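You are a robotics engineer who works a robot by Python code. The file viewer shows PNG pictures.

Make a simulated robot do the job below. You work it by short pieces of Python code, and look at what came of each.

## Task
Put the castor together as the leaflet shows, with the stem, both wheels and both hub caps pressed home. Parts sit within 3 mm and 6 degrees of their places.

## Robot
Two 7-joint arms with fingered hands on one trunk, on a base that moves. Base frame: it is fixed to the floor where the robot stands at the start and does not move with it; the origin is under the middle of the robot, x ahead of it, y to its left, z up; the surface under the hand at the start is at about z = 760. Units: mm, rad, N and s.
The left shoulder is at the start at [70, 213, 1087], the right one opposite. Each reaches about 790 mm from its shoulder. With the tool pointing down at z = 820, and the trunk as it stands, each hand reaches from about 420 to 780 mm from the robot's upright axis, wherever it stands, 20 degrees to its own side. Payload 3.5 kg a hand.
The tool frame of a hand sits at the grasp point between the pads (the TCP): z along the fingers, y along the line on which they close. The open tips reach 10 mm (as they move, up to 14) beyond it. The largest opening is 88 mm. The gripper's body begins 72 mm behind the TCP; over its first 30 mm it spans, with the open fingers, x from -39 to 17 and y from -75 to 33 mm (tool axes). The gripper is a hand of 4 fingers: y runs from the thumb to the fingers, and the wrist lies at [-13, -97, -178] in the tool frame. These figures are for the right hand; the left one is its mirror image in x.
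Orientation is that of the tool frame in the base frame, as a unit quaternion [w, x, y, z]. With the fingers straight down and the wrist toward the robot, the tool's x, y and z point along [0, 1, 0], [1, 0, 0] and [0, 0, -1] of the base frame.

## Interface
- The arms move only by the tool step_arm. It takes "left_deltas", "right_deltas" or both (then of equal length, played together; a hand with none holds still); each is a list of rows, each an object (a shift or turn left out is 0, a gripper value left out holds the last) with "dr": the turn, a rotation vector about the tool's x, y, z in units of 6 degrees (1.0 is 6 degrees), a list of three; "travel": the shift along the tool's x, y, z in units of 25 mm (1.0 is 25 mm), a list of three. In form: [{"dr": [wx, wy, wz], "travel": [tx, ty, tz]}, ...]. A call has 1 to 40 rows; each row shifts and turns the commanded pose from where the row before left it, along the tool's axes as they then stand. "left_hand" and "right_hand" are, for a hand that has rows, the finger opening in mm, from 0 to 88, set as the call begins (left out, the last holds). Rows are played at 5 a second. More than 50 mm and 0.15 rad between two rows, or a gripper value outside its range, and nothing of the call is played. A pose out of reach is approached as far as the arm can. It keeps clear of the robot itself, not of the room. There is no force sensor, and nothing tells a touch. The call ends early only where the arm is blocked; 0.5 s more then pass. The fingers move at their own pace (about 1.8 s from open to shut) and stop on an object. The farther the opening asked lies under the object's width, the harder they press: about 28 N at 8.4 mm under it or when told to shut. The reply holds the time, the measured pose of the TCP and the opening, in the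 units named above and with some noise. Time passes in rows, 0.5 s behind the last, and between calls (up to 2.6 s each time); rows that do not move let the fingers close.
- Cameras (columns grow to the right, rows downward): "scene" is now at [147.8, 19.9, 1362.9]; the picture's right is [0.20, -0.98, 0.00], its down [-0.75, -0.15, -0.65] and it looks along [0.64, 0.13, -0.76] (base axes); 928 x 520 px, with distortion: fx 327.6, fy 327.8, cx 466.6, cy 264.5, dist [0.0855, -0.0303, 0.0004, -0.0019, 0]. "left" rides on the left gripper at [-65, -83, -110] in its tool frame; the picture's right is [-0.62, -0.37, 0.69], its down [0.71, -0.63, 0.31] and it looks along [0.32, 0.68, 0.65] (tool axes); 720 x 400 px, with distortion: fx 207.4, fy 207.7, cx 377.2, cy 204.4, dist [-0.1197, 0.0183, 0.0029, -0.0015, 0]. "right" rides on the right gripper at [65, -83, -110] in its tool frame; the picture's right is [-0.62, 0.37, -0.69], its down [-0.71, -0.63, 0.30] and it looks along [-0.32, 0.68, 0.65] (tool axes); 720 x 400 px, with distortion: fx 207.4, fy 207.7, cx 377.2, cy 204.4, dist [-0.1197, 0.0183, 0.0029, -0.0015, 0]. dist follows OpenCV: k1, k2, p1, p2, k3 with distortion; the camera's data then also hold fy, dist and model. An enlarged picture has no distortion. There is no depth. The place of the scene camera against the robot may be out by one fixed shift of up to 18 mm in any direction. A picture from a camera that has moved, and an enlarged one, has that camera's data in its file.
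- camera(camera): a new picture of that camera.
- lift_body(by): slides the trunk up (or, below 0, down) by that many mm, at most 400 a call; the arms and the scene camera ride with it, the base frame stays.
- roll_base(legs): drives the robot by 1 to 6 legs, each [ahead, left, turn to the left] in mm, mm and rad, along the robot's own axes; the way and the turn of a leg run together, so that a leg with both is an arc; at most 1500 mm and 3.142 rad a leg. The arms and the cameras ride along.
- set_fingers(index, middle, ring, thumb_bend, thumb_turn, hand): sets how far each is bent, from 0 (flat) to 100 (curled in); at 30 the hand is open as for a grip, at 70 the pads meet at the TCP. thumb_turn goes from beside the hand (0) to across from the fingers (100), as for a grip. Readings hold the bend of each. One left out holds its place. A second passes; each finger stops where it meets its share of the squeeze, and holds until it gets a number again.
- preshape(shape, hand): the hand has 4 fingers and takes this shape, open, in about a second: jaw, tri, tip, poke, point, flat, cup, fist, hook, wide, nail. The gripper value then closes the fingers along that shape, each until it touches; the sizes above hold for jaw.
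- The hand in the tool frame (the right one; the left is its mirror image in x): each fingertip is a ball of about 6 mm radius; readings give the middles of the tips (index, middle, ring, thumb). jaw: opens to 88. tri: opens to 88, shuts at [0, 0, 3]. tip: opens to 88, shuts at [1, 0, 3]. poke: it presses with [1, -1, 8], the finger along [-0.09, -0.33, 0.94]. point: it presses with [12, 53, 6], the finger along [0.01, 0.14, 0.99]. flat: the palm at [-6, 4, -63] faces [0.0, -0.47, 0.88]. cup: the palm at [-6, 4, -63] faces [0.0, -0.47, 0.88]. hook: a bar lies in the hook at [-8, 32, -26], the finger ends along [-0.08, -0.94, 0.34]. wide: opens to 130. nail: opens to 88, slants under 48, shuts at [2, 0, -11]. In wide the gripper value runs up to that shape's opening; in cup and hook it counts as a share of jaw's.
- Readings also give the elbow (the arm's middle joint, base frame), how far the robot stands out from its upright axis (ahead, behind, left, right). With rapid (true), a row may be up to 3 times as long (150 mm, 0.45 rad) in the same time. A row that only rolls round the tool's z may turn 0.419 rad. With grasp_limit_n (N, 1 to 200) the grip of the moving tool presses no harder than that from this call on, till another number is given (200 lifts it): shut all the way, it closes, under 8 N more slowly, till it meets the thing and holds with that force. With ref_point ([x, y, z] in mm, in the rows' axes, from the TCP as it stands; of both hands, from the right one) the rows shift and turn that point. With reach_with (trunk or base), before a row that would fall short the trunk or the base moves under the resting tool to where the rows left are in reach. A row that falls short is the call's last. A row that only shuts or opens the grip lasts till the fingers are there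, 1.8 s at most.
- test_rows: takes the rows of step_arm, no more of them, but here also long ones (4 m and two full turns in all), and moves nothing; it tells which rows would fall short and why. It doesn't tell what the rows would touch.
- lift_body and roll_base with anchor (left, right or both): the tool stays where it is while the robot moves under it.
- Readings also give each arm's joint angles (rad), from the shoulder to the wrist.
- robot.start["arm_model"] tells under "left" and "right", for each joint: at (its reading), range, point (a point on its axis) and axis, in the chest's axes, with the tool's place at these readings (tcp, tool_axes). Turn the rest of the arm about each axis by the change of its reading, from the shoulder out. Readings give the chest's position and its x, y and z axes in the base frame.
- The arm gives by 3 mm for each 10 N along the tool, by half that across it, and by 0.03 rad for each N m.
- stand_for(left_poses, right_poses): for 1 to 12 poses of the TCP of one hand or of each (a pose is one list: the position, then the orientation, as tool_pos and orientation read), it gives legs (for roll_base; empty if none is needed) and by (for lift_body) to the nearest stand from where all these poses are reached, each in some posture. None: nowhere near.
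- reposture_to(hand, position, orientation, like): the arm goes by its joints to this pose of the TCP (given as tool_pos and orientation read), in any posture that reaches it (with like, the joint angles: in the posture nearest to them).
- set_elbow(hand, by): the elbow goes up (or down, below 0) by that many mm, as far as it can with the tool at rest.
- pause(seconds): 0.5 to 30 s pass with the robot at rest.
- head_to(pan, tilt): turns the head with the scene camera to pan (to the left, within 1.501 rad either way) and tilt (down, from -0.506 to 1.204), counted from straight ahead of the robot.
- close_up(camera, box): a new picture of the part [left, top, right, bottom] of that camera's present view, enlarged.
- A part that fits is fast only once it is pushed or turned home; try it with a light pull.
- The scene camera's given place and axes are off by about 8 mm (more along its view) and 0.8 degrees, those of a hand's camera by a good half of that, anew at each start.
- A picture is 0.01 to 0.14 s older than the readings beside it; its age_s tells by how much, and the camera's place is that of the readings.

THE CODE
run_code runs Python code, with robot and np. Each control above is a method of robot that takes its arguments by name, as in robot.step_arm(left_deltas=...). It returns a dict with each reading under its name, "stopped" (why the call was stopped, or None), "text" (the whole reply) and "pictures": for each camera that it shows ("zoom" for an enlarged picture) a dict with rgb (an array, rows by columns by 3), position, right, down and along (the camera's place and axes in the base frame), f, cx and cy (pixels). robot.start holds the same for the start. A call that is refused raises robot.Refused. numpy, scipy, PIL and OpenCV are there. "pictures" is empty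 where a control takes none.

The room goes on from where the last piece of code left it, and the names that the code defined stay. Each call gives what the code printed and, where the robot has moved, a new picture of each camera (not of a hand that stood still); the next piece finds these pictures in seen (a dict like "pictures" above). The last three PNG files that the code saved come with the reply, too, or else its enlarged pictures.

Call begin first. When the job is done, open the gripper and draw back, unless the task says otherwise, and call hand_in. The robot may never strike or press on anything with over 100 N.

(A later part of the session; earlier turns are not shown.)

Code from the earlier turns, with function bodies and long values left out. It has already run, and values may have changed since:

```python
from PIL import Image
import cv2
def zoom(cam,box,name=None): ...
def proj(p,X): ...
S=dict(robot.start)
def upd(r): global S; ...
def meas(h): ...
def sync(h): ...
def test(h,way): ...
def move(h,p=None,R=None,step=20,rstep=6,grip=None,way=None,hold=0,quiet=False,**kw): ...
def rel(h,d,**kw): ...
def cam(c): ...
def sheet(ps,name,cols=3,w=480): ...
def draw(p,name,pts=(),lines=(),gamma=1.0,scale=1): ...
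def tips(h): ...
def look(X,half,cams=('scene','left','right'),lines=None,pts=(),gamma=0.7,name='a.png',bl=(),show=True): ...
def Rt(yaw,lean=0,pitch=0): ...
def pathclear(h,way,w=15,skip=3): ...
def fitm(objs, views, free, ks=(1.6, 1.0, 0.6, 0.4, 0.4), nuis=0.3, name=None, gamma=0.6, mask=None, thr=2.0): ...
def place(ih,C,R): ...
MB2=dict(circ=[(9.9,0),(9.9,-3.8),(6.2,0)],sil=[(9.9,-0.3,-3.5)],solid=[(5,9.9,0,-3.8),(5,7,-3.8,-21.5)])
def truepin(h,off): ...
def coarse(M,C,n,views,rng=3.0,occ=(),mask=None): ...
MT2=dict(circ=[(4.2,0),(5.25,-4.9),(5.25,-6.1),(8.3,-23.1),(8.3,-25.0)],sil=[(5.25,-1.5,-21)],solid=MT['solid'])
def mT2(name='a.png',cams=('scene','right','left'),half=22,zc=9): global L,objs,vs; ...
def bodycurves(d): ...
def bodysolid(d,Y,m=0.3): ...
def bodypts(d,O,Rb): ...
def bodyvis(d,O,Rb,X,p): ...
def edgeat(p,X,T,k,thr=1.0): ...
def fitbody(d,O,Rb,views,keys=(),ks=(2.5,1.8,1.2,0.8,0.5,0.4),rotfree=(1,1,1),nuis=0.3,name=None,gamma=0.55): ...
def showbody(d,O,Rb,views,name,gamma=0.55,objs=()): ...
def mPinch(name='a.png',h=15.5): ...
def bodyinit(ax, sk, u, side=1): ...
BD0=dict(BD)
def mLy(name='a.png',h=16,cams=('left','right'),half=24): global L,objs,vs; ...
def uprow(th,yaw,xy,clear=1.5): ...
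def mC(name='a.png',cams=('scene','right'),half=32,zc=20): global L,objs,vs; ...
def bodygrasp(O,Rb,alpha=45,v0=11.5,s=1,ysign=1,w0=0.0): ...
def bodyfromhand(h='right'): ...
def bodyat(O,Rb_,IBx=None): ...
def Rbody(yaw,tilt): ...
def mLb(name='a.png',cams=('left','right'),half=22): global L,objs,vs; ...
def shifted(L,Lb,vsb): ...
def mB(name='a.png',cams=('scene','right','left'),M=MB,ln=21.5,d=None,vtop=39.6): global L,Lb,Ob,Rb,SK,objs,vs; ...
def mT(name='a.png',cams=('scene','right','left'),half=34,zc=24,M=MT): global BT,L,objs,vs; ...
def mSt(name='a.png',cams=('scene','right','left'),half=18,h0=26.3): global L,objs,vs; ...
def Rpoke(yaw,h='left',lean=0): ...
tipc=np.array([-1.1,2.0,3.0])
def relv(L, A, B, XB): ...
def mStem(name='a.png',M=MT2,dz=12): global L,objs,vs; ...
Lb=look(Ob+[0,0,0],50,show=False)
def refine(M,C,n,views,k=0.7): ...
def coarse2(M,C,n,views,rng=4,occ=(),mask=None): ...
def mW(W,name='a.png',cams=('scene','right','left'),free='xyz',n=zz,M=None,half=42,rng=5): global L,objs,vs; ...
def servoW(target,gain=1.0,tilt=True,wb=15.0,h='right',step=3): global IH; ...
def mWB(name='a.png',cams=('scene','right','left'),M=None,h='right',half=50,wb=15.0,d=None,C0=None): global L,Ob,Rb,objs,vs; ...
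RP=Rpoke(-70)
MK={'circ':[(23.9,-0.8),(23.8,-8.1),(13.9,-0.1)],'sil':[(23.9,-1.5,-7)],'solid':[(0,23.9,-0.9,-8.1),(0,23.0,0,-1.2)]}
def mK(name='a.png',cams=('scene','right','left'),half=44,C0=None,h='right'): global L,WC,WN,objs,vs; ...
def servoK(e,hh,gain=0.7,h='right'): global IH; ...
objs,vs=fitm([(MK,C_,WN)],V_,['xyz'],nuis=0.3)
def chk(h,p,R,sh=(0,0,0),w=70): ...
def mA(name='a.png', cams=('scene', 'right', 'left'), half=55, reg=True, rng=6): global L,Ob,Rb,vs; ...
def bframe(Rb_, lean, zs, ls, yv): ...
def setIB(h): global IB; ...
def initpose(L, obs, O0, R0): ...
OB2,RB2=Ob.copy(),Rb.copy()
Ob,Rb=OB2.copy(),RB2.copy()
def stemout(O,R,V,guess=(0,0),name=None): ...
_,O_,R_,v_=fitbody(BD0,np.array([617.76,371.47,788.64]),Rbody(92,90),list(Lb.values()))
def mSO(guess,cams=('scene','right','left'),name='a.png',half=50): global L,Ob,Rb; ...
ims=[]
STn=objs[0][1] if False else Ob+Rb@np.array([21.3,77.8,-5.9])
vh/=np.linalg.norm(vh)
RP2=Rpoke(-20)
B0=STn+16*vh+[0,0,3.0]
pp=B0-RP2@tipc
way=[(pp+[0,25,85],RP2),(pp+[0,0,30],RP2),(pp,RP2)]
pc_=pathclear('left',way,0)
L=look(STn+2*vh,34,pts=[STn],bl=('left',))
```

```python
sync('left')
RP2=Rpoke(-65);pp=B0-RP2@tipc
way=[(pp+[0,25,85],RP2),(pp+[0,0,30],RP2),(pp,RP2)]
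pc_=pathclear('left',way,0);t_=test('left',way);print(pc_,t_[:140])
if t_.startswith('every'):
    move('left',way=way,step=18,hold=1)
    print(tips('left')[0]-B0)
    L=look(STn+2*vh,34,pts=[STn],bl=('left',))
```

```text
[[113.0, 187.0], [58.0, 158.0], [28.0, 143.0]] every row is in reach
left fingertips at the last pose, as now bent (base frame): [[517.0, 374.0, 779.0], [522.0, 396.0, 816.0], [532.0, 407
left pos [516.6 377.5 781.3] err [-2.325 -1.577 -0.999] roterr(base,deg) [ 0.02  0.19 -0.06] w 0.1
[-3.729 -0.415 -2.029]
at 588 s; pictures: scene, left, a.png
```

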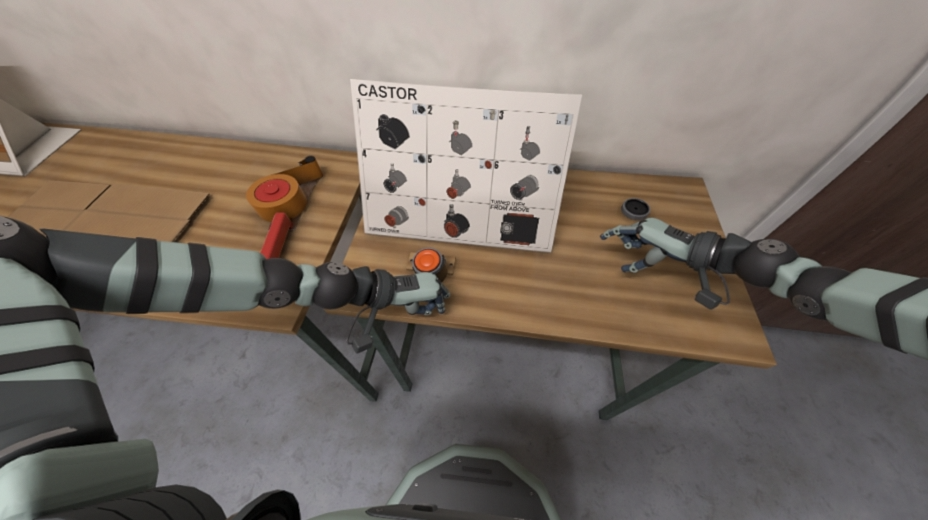

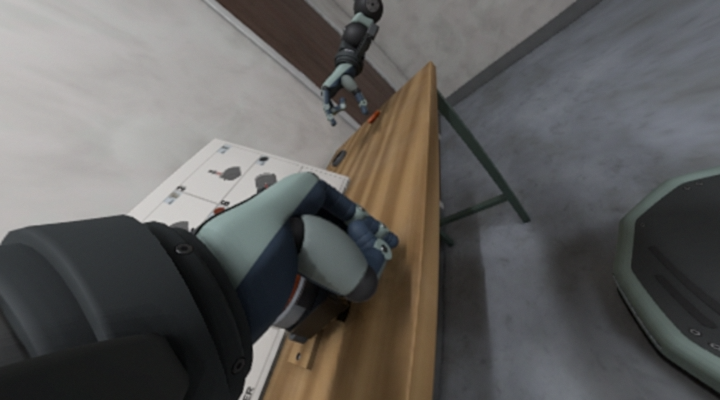

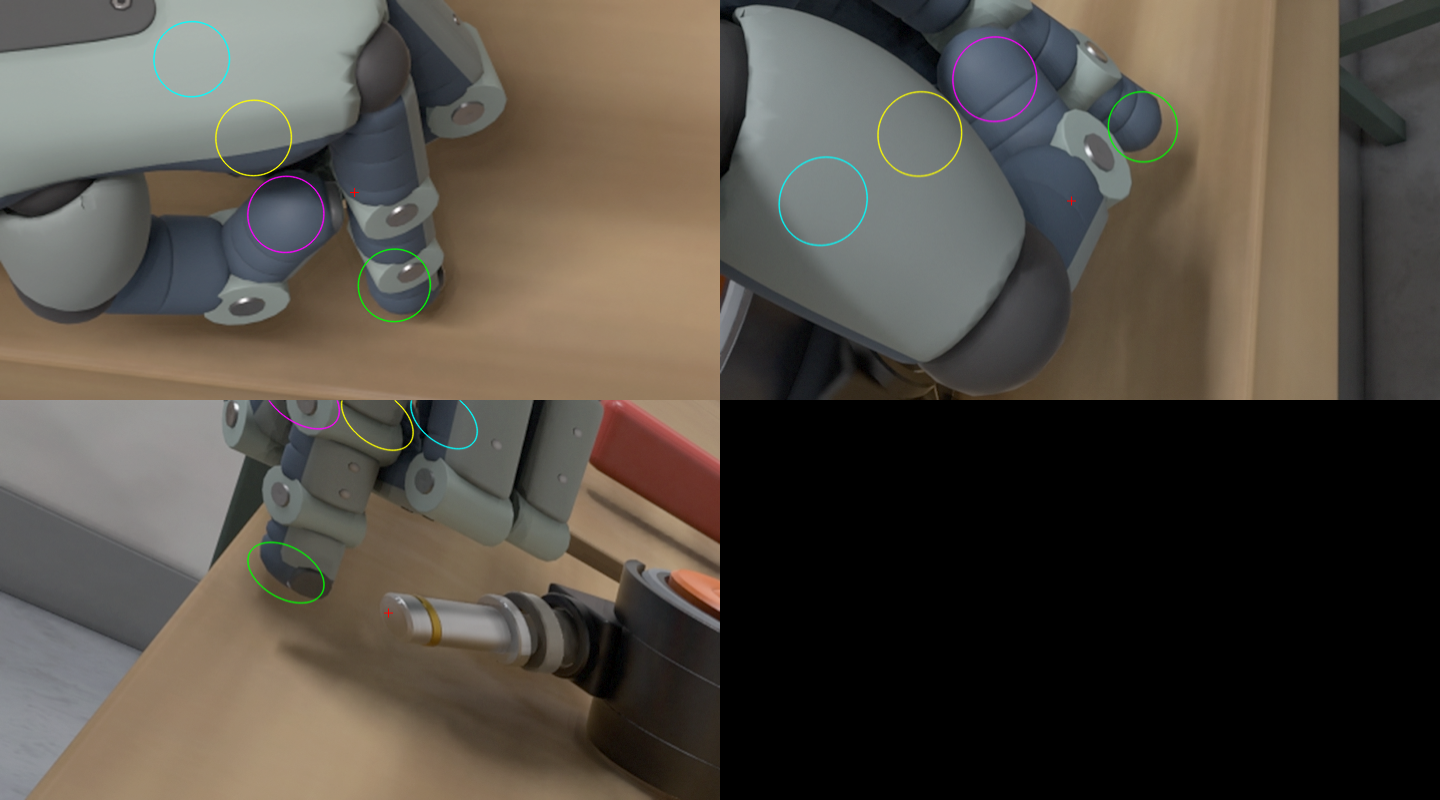

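```python
rel('left',-vh*11.5,step=4)
rel('left',-vh*6+[0,0,1.5],step=1.5,hold=1)
L=look(Ob+Rb@[15,45,0],45,cams=('right','scene'))
```

```text
left pos [527.9 383.2 782.4] err [-0.618 -2.22   0.101] roterr(base,deg) [-0.11  0.17 -0.04] w 0.1
left pos [532.1 385.3 782.1] err [-1.422 -3.429 -1.699] roterr(base,deg) [ 0.02  0.19 -0.06] w 0.1
at 591 s; pictures: scene, left, a.png
```

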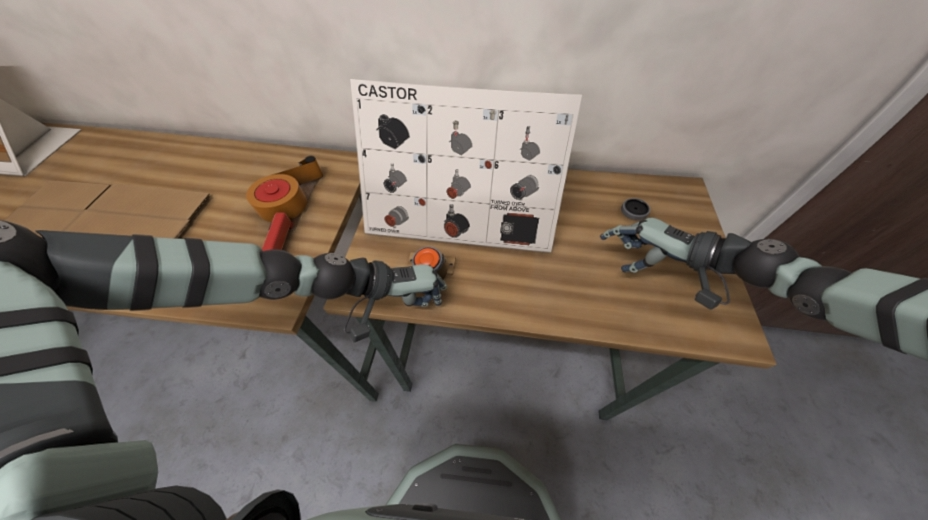

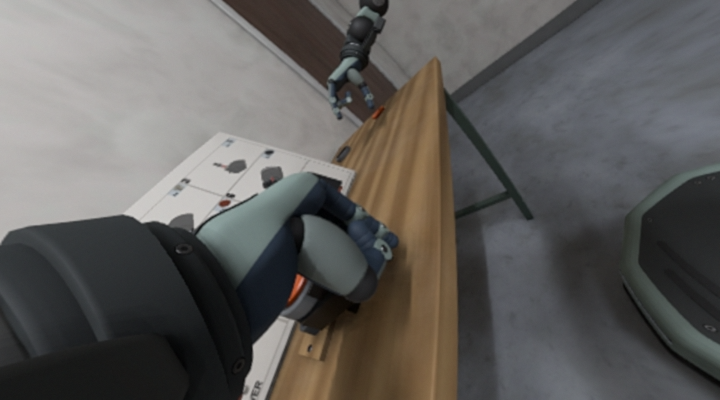

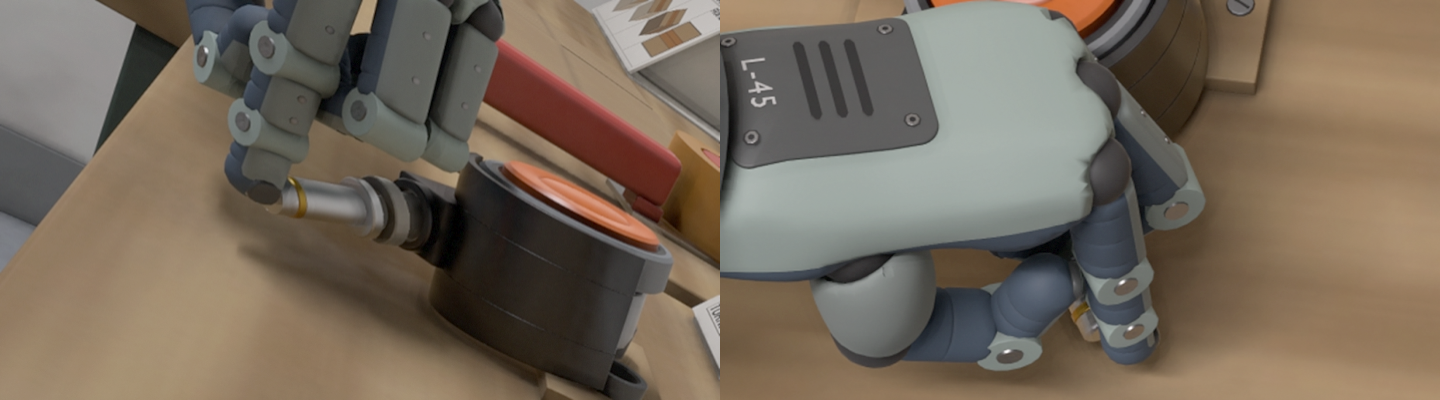

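```python
rel('left',vh*10,step=4)
rel('left',[0,10,70],step=14)
move('left',way=[(np.array([555,480,900.]),Rt(-45,-10))],step=20)
Ob=Ob-vh*3
mA(name='b.png',half=50)
mSO((6,8))
```

```text
left pos [522.8 381.2 783.2] err [-2.381 -2.014 -0.599] roterr(base,deg) [-0.22  0.16  0.07] w 0.1
left pos [522.  391.2 852.3] err [-3.181 -2.014 -1.499] roterr(base,deg) [ 0.05 -0.01  0.11] w 0.1
left pos [555.2 477.4 899.1] err [ 0.2 -2.6 -0.9] roterr(base,deg) [-0.31  0.32  0.35] w 0.1
body O [610.44 411.37 790.44] u [-0.517  0.848 -0.112] v [-0.847 -0.526 -0.075] w [-0.122  0.057  0.991] inl 394 / 540 shifts [[0.5, 0.2, 0.4], [-0.7, 0.0, -0.8], [0.3, -0.3, 0.4]]
body O [610.39 411.33 790.52] u [-0.517  0.848 -0.112] v [-0.847 -0.526 -0.074] w [-0.122  0.056  0.991] inl 377 / 535 shifts [[0.3, 0.3, 0.2], [-0.7, 0.1, -0.8], [0.4, -0.4, 0.6]]
 obj 0 C [557.49 402.7  783.19] n [-0.847 -0.526 -0.074] inl ['54/80', '54/72', '58/99']
 obj 1 C [535.93 388.58 776.85] n [-0.845 -0.524 -0.105] inl ['76/140', '66/122', '79/119']
 view shifts [[0.0, 0.0, 0.0], [-0.0, -0.0, -0.0], [-0.0, -0.0, 0.0]]
bushing top [20.9 49.9 -1.3] stem top [20.7 76.1 -5.7]
at 595 s; pictures: scene, left, b.png, a.png
```

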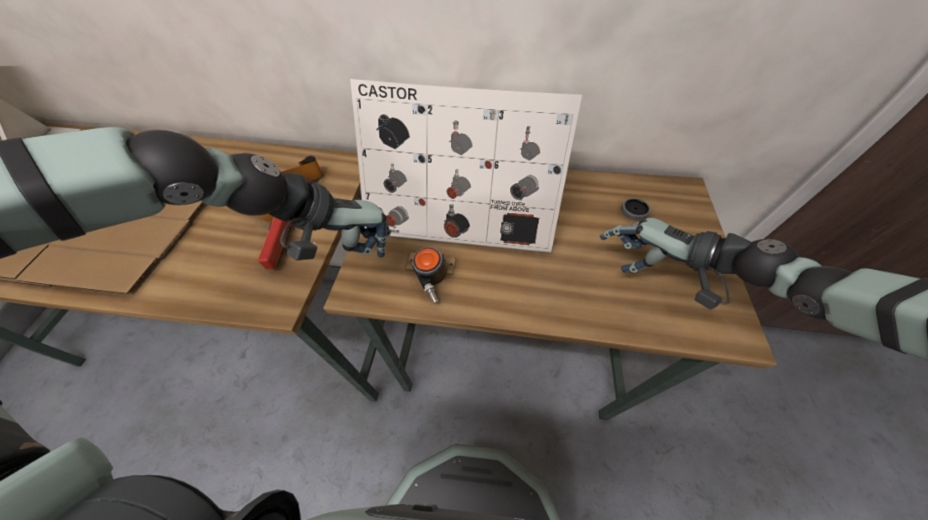

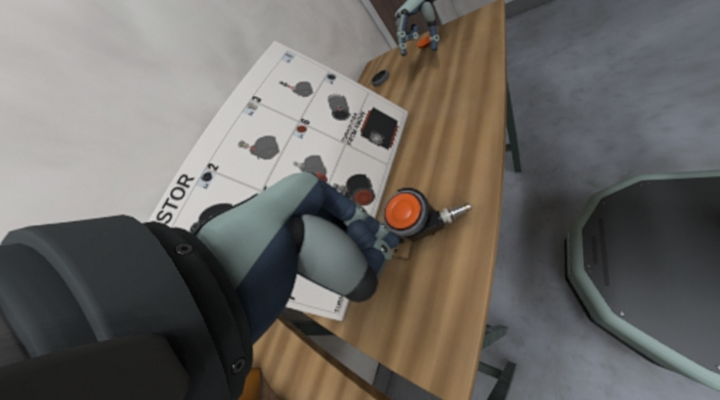

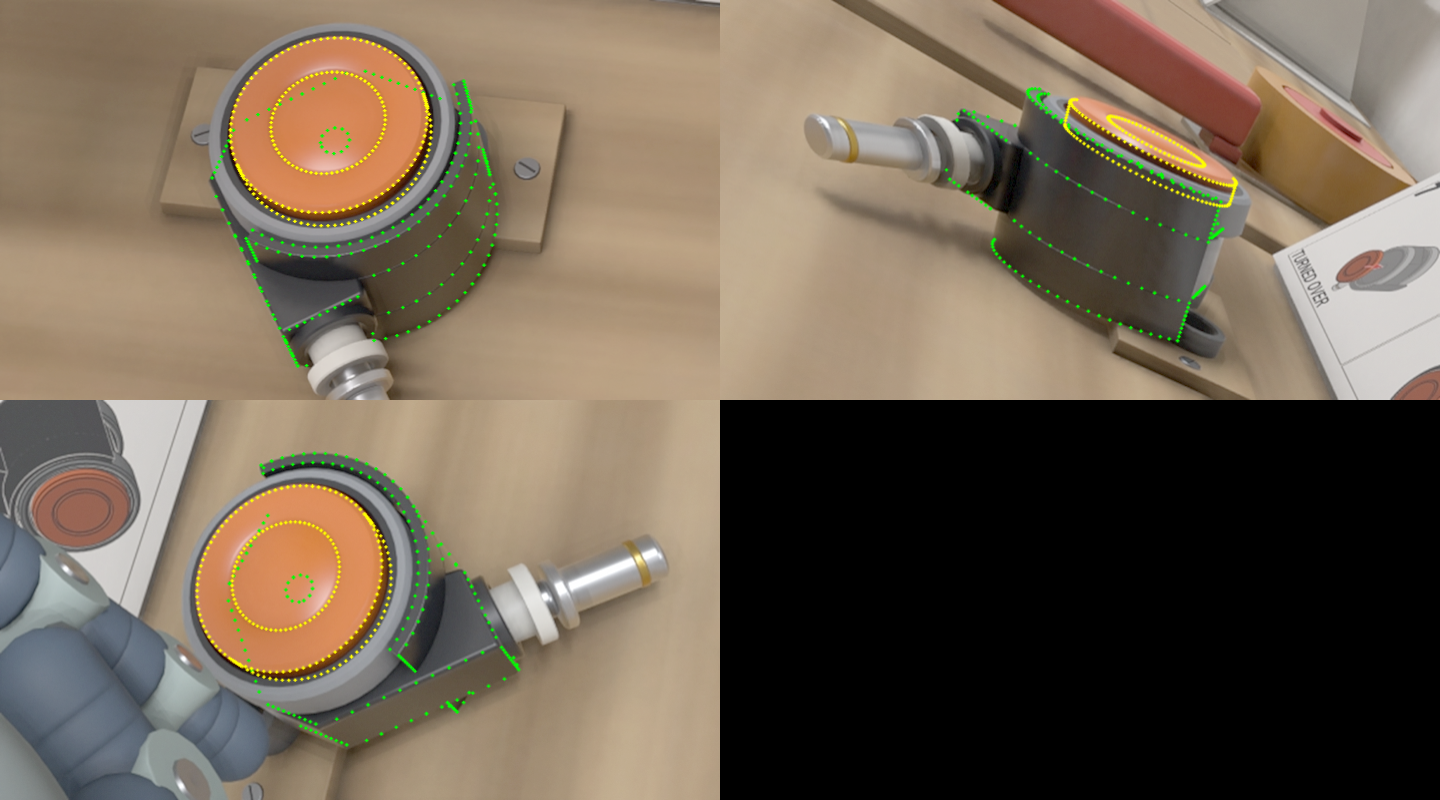

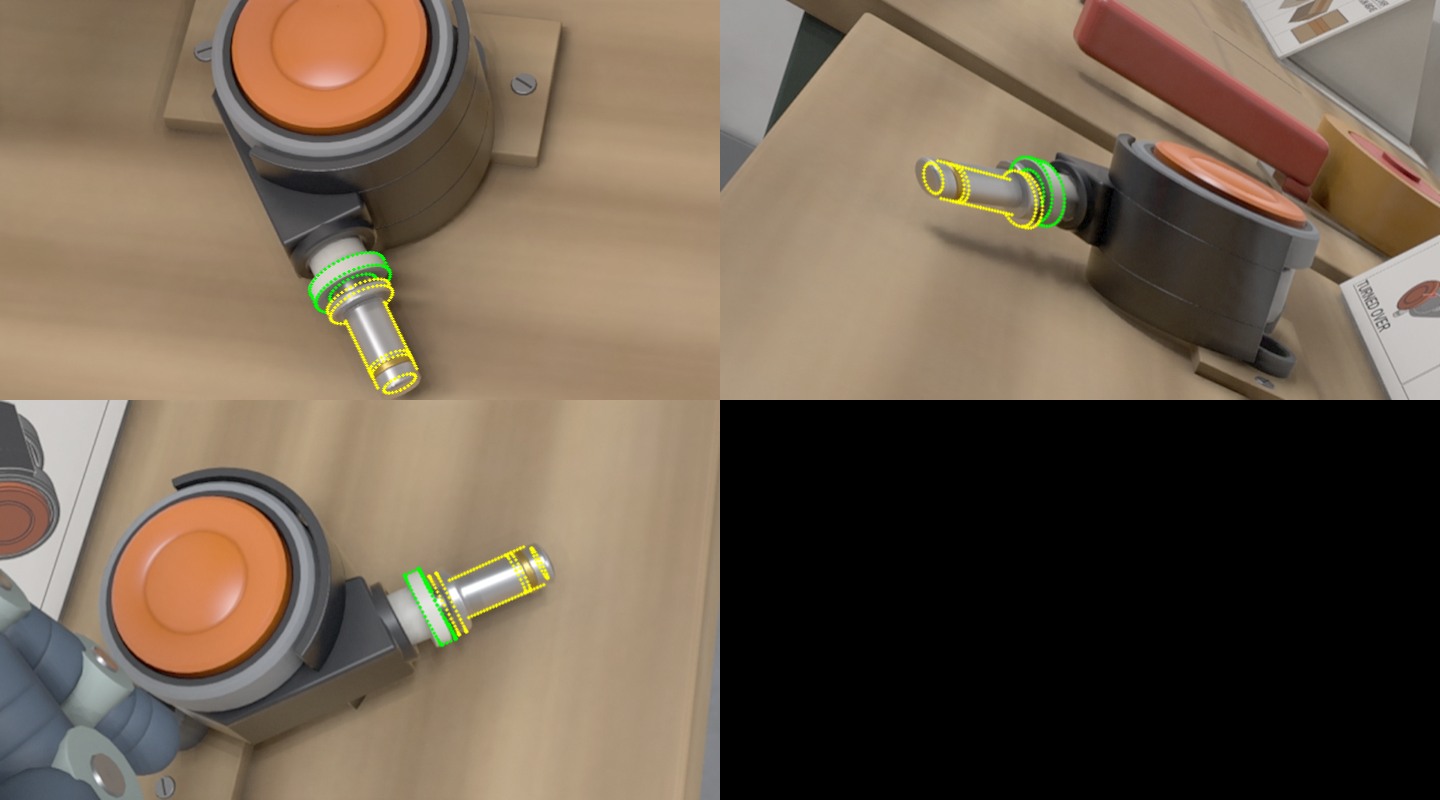

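```python
WC,WN=Ob+25.7*Rb[:,2],Rb[:,2].copy()
e0=mK(C0=(Ob+28.5*Rb[:,2],Rb[:,2]),half=36,name='c.png')
KT=objs[0][1].copy()
PT=KT+Rb@np.array([0,16,0])
pp=PT+[0,0,6+7]-RP@tipc+[2,1.5,1]
sync('left')
way=[(pp+[-10,30,50],RP),(pp+[0,0,12],RP),(pp,RP)]
t_=test('left',way);print(pathclear('left',way,0),t_[:40])
if t_.startswith('every'):
    move('left',way=way,step=16,hold=2)
    print(tips('left')[0]-PT)
    L=look(KT+[0,0,4],36,show=False)
    C_,V_=coarse2(MK,KT,WN,list(L.values()),5)
    objs,vs=fitm([(MK,C_,WN)],V_,['xyz'],nuis=0.3)
    KT=objs[0][1].copy();L=dict(zip(L.keys(),vs))
    sheet([draw(p,None,pts=[KT],lines=[],gamma=0.7) for p in vs],'a.png',2,720)
```

```text
obj 0 C [606.43 412.8  819.74] n [-0.127  0.046  0.991] inl ['128/197', '104/134', '135/199']
 obj 1 C [606.84 412.77 816.67] n [-0.123  0.052  0.991] inl ['201/236', '77/118', '195/233']
 view shifts [[0.2, 0.1, -0.4], [-0.2, 0.1, 0.5], [0.0, -0.2, -0.1]]
cap underside - rim centre (lateral, height) [ 0.   -0.09 -5.  ] tilt [-0.004 -0.005 -0.   ]
[[130.0, 140.0], [92.0, 111.0], [80.0, 105.0]] every row is in reach
left fingertips at
left pos [593.5 410.6 834.5] err [-1.655  1.574 -0.11 ] roterr(base,deg) [ 0.   -0.14 -0.21] w 0.1
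[-0.939  4.357 12.852]
 obj 0 C [606.91 413.   819.48] n [-0.123  0.052  0.991] inl ['113/192', '116/162', '107/142']
 view shifts [[0.1, 0.0, 0.0], [0.1, -0.2, -0.2], [-0.2, 0.2, 0.2]]
at 598 s; pictures: scene, left, c.png, a.png
```

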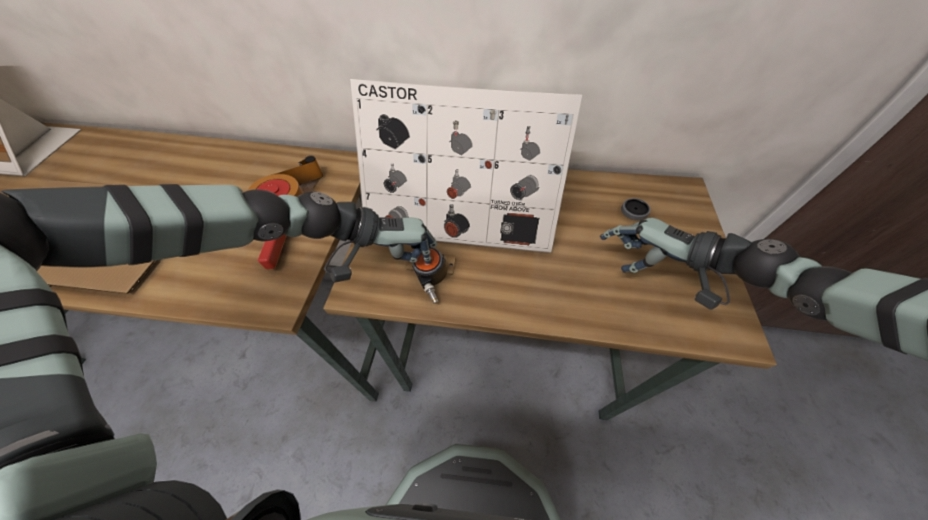

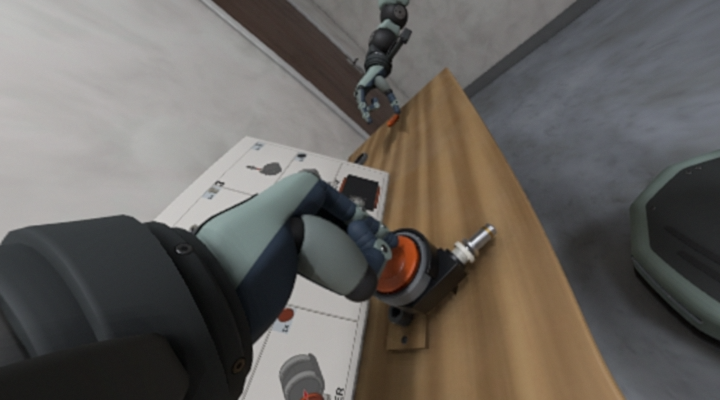

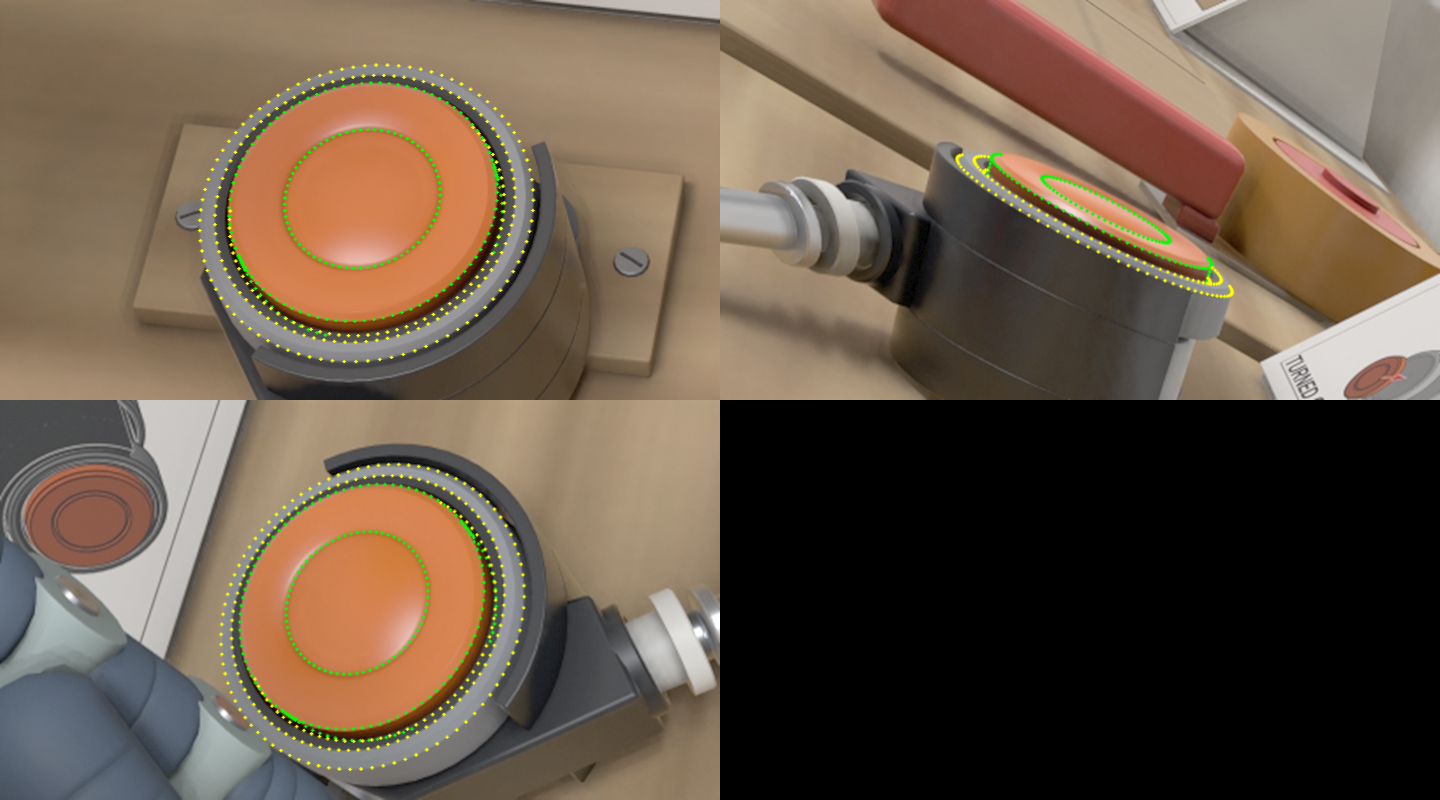

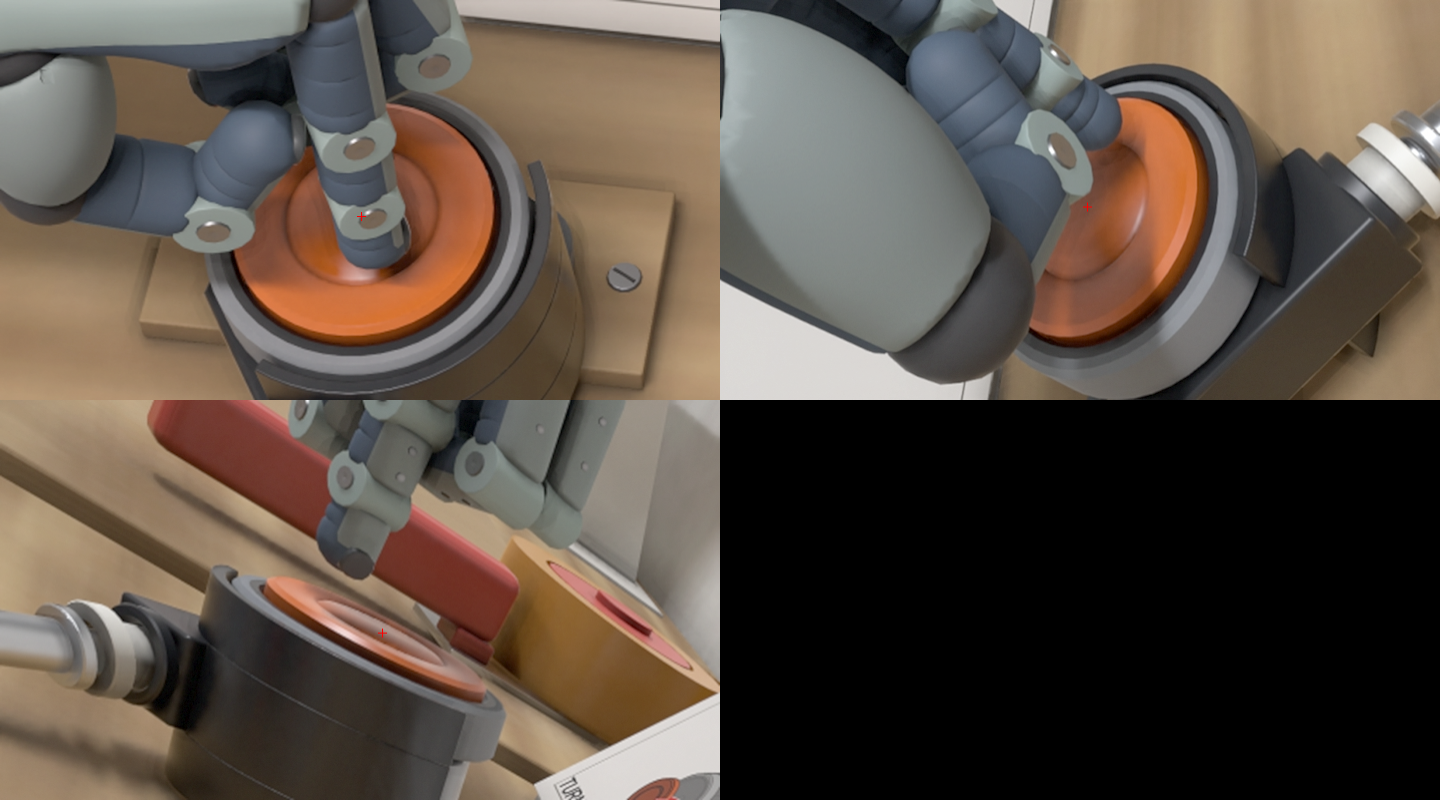

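```python
d_=relv(L,dict(scene=(371,236),left=(1091,122),right=(344,548)),dict(scene=(361,216),left=(1087,206),right=(382,633)),KT);db=Rb.T@d_;print(db)
rel('left',Rb@np.array([-db[0],17-db[1],-(db[2]-6)+1.0]),step=4,hold=1)
rel('left',[0,0,-2.6],step=1,hold=1)
L=look(KT+[0,0,0],36,name='c.png')
rel('left',-3.2*Rb[:,1],step=0.8,hold=1)
L=look(KT+[0,0,0],36,name='b.png')
rel('left',[0,0,12],step=3)
move('left',way=[(np.array([580,440,875.]),None),(np.array([555,480,900.]),Rt(-45,-10))],step=20)
e1=mK(C0=(KT,WN),half=36)
```

```text
[ 1.205 13.696 15.448]
left pos [591.9 407.7 827. ] err [-2.111  1.912  0.872] roterr(base,deg) [ 0.   -0.16 -0.32] w 0.1
left pos [591.1 406.2 824.6] err [-2.911  0.412  1.072] roterr(base,deg) [-0.11 -0.18 -0.32] w 0.1
left pos [594.9 409.1 824.4] err [-1.822  1.628  0.634] roterr(base,deg) [-0.09 -0.29 -0.3 ] w 0.1
left pos [595.3 407.3 835.7] err [-1.422 -0.172 -0.066] roterr(base,deg) [ 0.   -0.14 -0.21] w 0.1
left pos [554.  482.1 898.7] err [-1.   2.1 -1.3] roterr(base,deg) [ 0.19 -0.12 -0.27] w 0.1
 obj 0 C [606.14 411.94 820.18] n [-0.13   0.049  0.99 ] inl ['135/195', '99/134', '139/198']
 obj 1 C [606.55 411.9  817.14] n [-0.122  0.056  0.991] inl ['200/237', '90/115', '199/232']
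 view shifts [[0.1, 0.1, -0.4], [-0.3, 0.2, 0.5], [0.1, -0.3, -0.2]]
cap underside - rim centre (lateral, height) [ 0.02 -0.08 -5.03] tilt [-0.007 -0.007 -0.001]
at 604 s; pictures: scene, left, c.png, b.png, a.png
```

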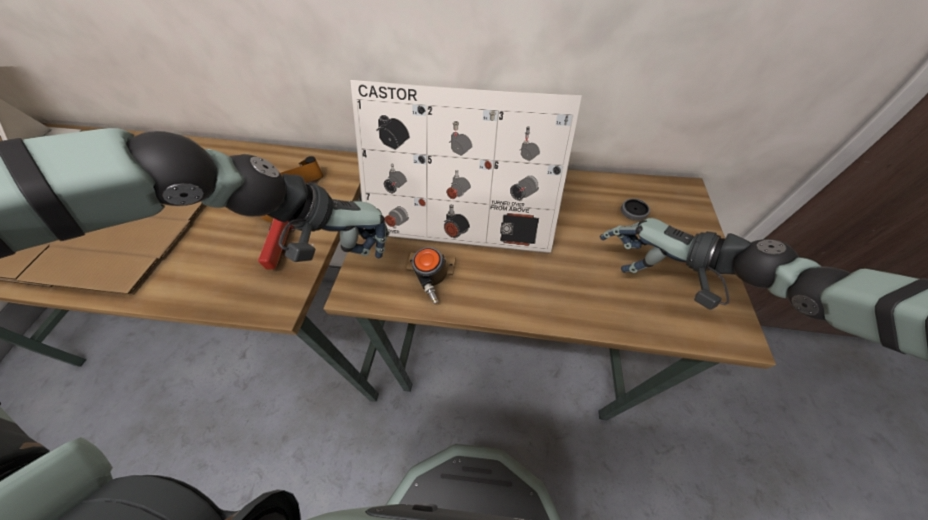

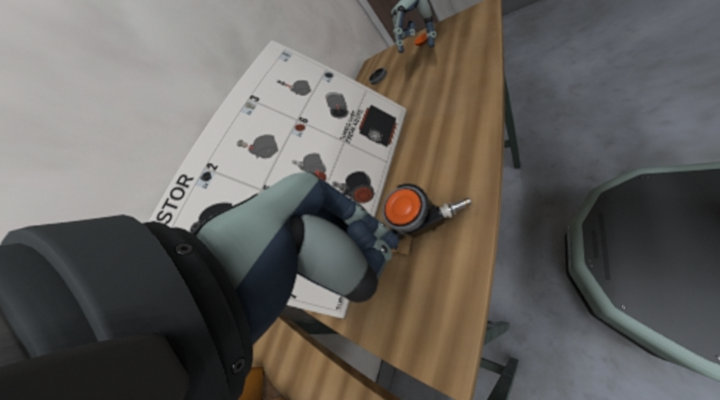

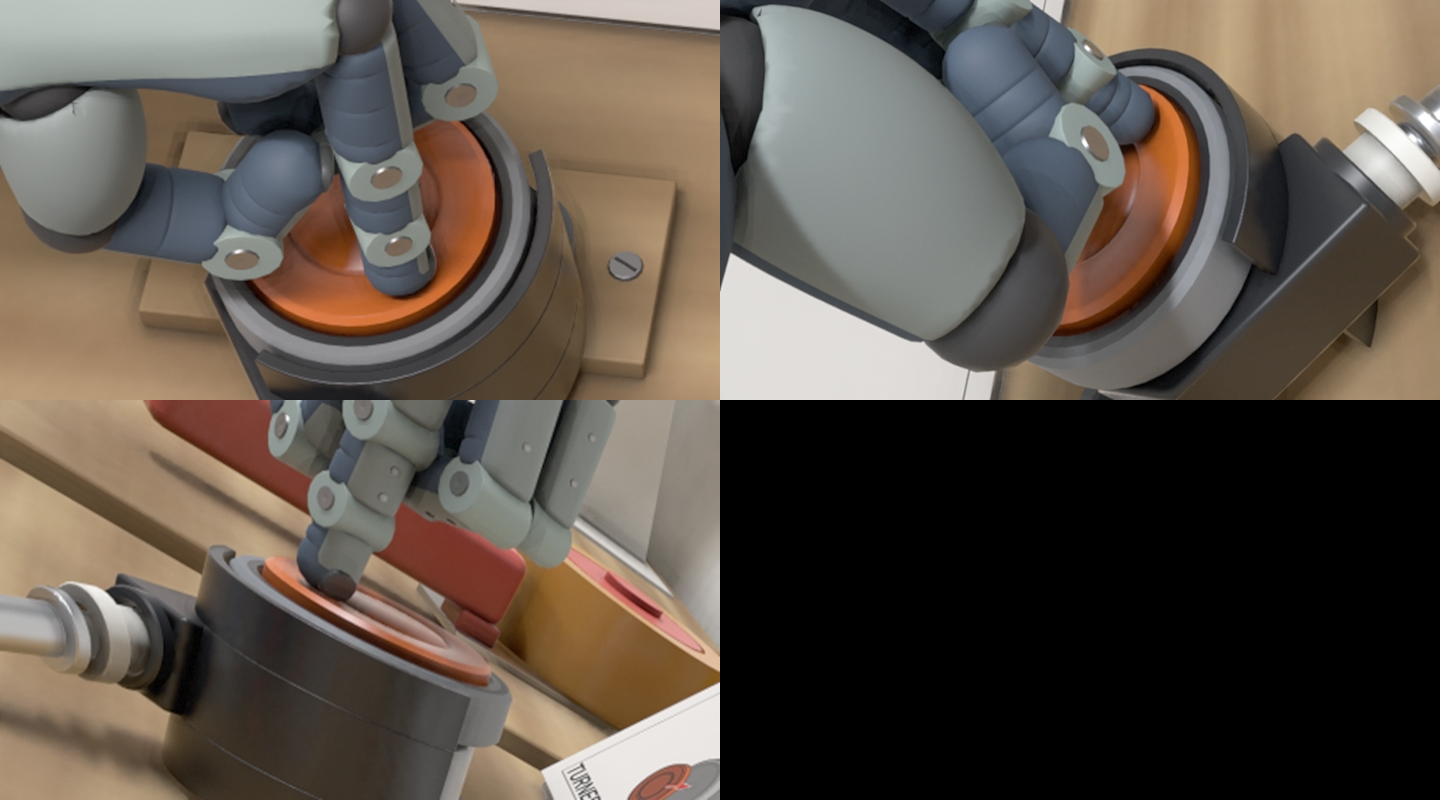

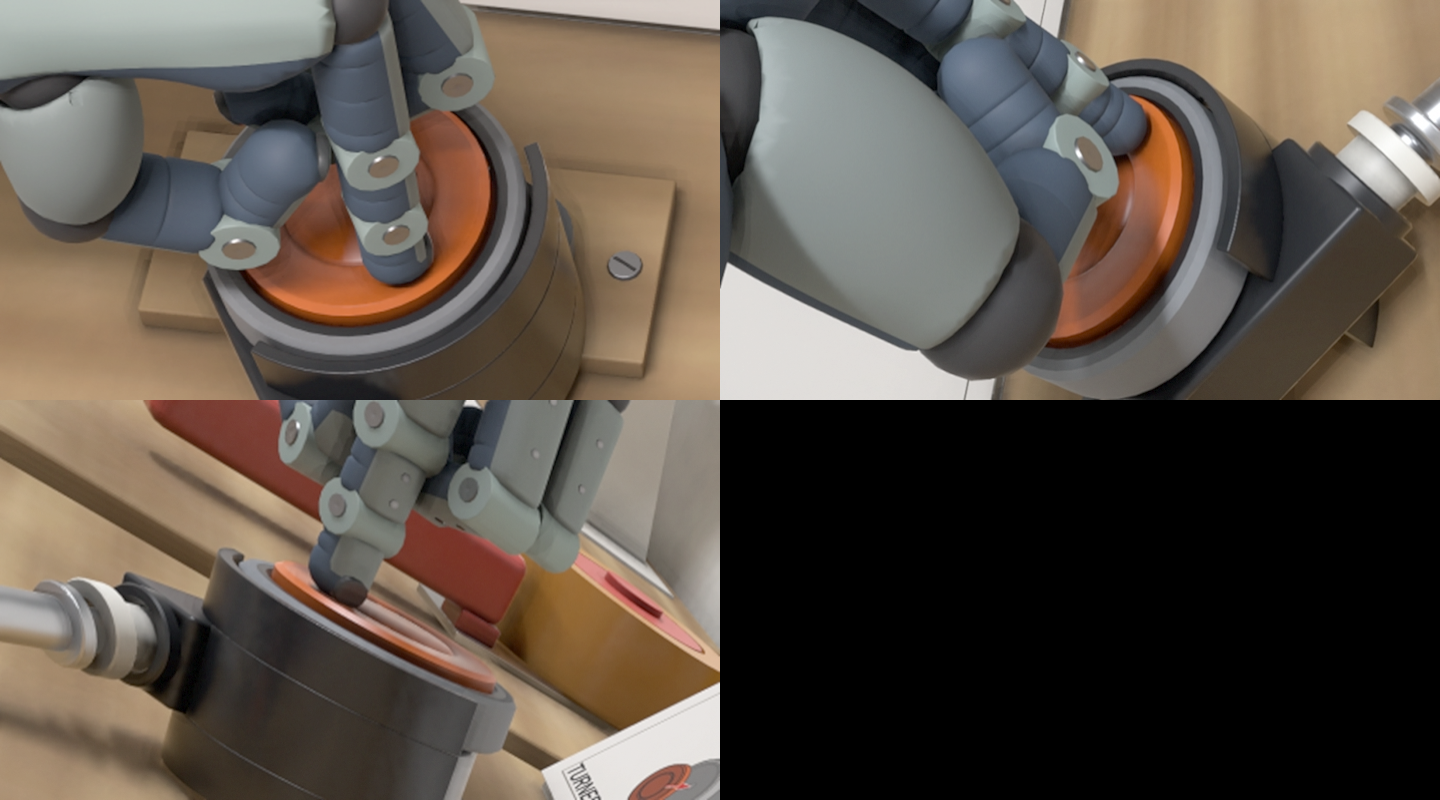

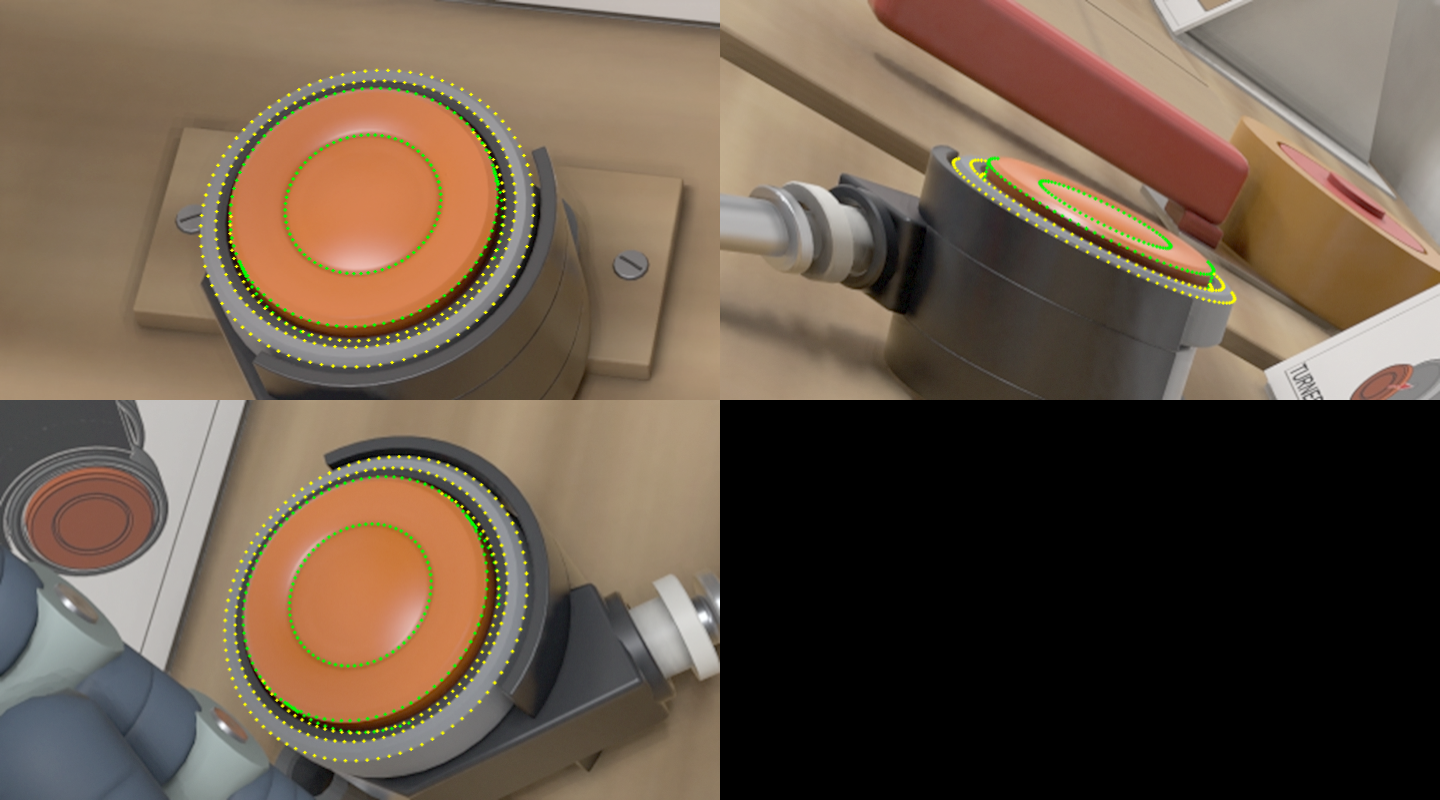

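```python
L=look(Ob+Rb@np.array([8,15,0]),75)
print(meas('left'),meas('right'))
```

```text
(array([554. , 482.1, 898.7]), array([[ 0.7  ,  0.704, -0.121],
       [ 0.694, -0.71 , -0.119],
       [-0.17 , -0.001, -0.985]])) (array([640.2,  54.7, 835.9]), array([[-0.772,  0.614,  0.163],
       [ 0.595,  0.608,  0.526],
       [ 0.224,  0.503, -0.835]]))
at 604 s; pictures: a.png
```

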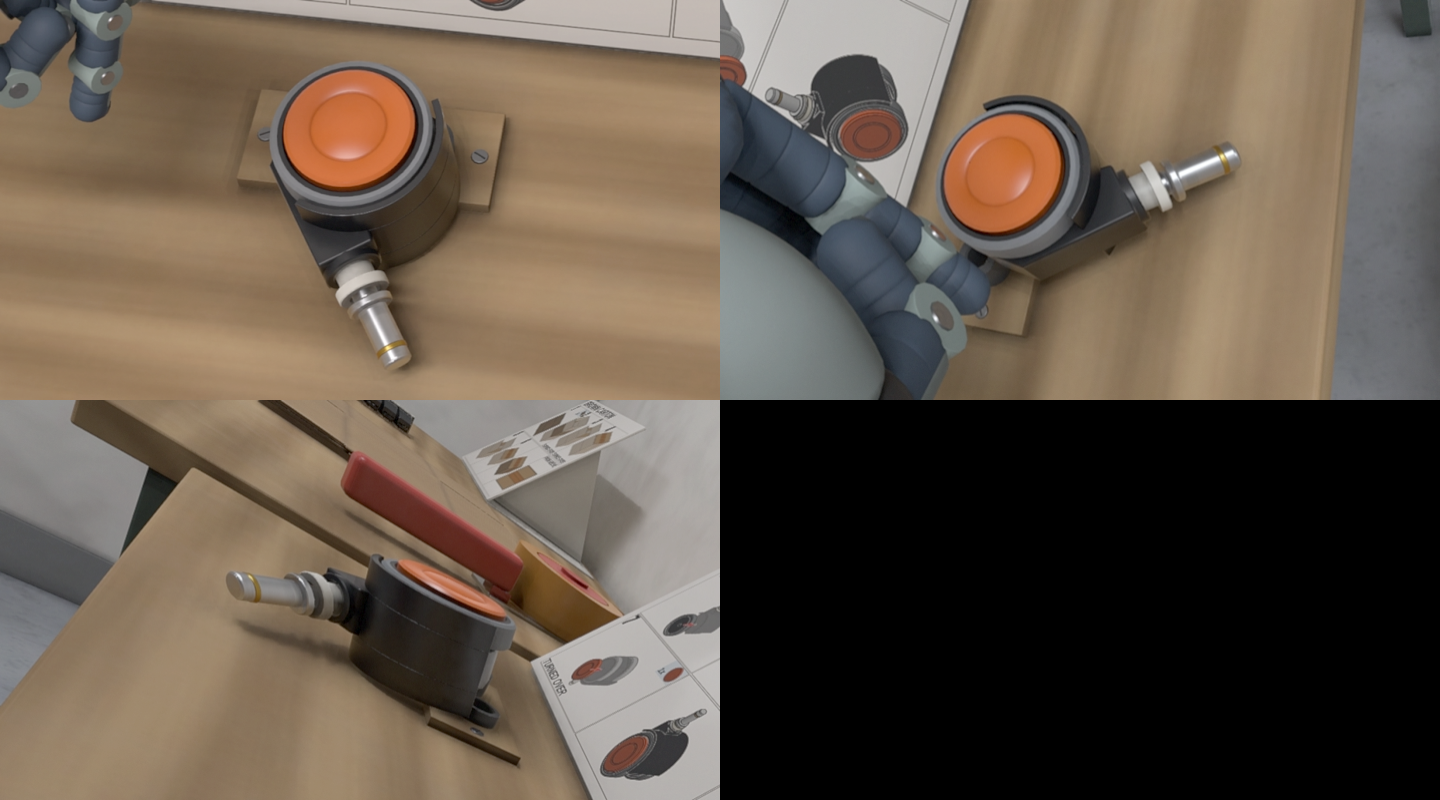

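```python
p=cam('scene'); Image.fromarray(np.asarray(p['rgb'])).save('s.png')
print(proj(p,[690,570,765]),proj(p,[690,150,765]),proj(p,[780,570,1030]),proj(p,[780,150,1030]))
z=zoom('scene',[250,60,720,324],'z.png')
print(S.keys())
print({k:S[k] for k in S if 'joint' in k or 'chest' in k or 'base' in k})
```

```text
[363.082 247.09 ] [548.498 260.696] [336.541 112.528] [578.404 125.971]
dict_keys(['stopped', 'text', 'clock', 'left_tool_pos', 'left_orientation', 'left_gripper_width', 'left_shape', 'left_bend', 'left_fingertips', 'left_joint angles', 'left_elbow', 'right_tool_pos', 'right_orientation', 'right_gripper_width', 'right_shape', 'right_bend', 'right_fingertips', 'right_joint angles', 'right_elbow', 'trunk travel left (down, up)', 'robot x, y, heading', 'stands out', 'chest position', 'chest axes', 'head pan, tilt', 'pictures', 'arm_model', "left joints allow a turn about the tool's z of", "right joints allow a turn about the tool's z of", 'left hand out of reach, approached as far as the arm can'])
{'left_joint angles': [2.374, 1.023, 0.649, 2.044, 0.532, -0.274, -1.232], 'right_joint angles': [1.854, 0.997, 0.522, 1.56, -0.473, -0.487, -1.342], 'chest position': [103.4, 283.1, 1087.1], 'chest axes': [[1.0, -0.0062, -0.0029], [0.0062, 1.0, 0.0004], [0.0029, -0.0004, 1.0]], "left joints allow a turn about the tool's z of": [2.967, -4.538], "right joints allow a turn about the tool's z of": [5.236, -2.618]}
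at 604 s; pictures: s.png, z.png
```

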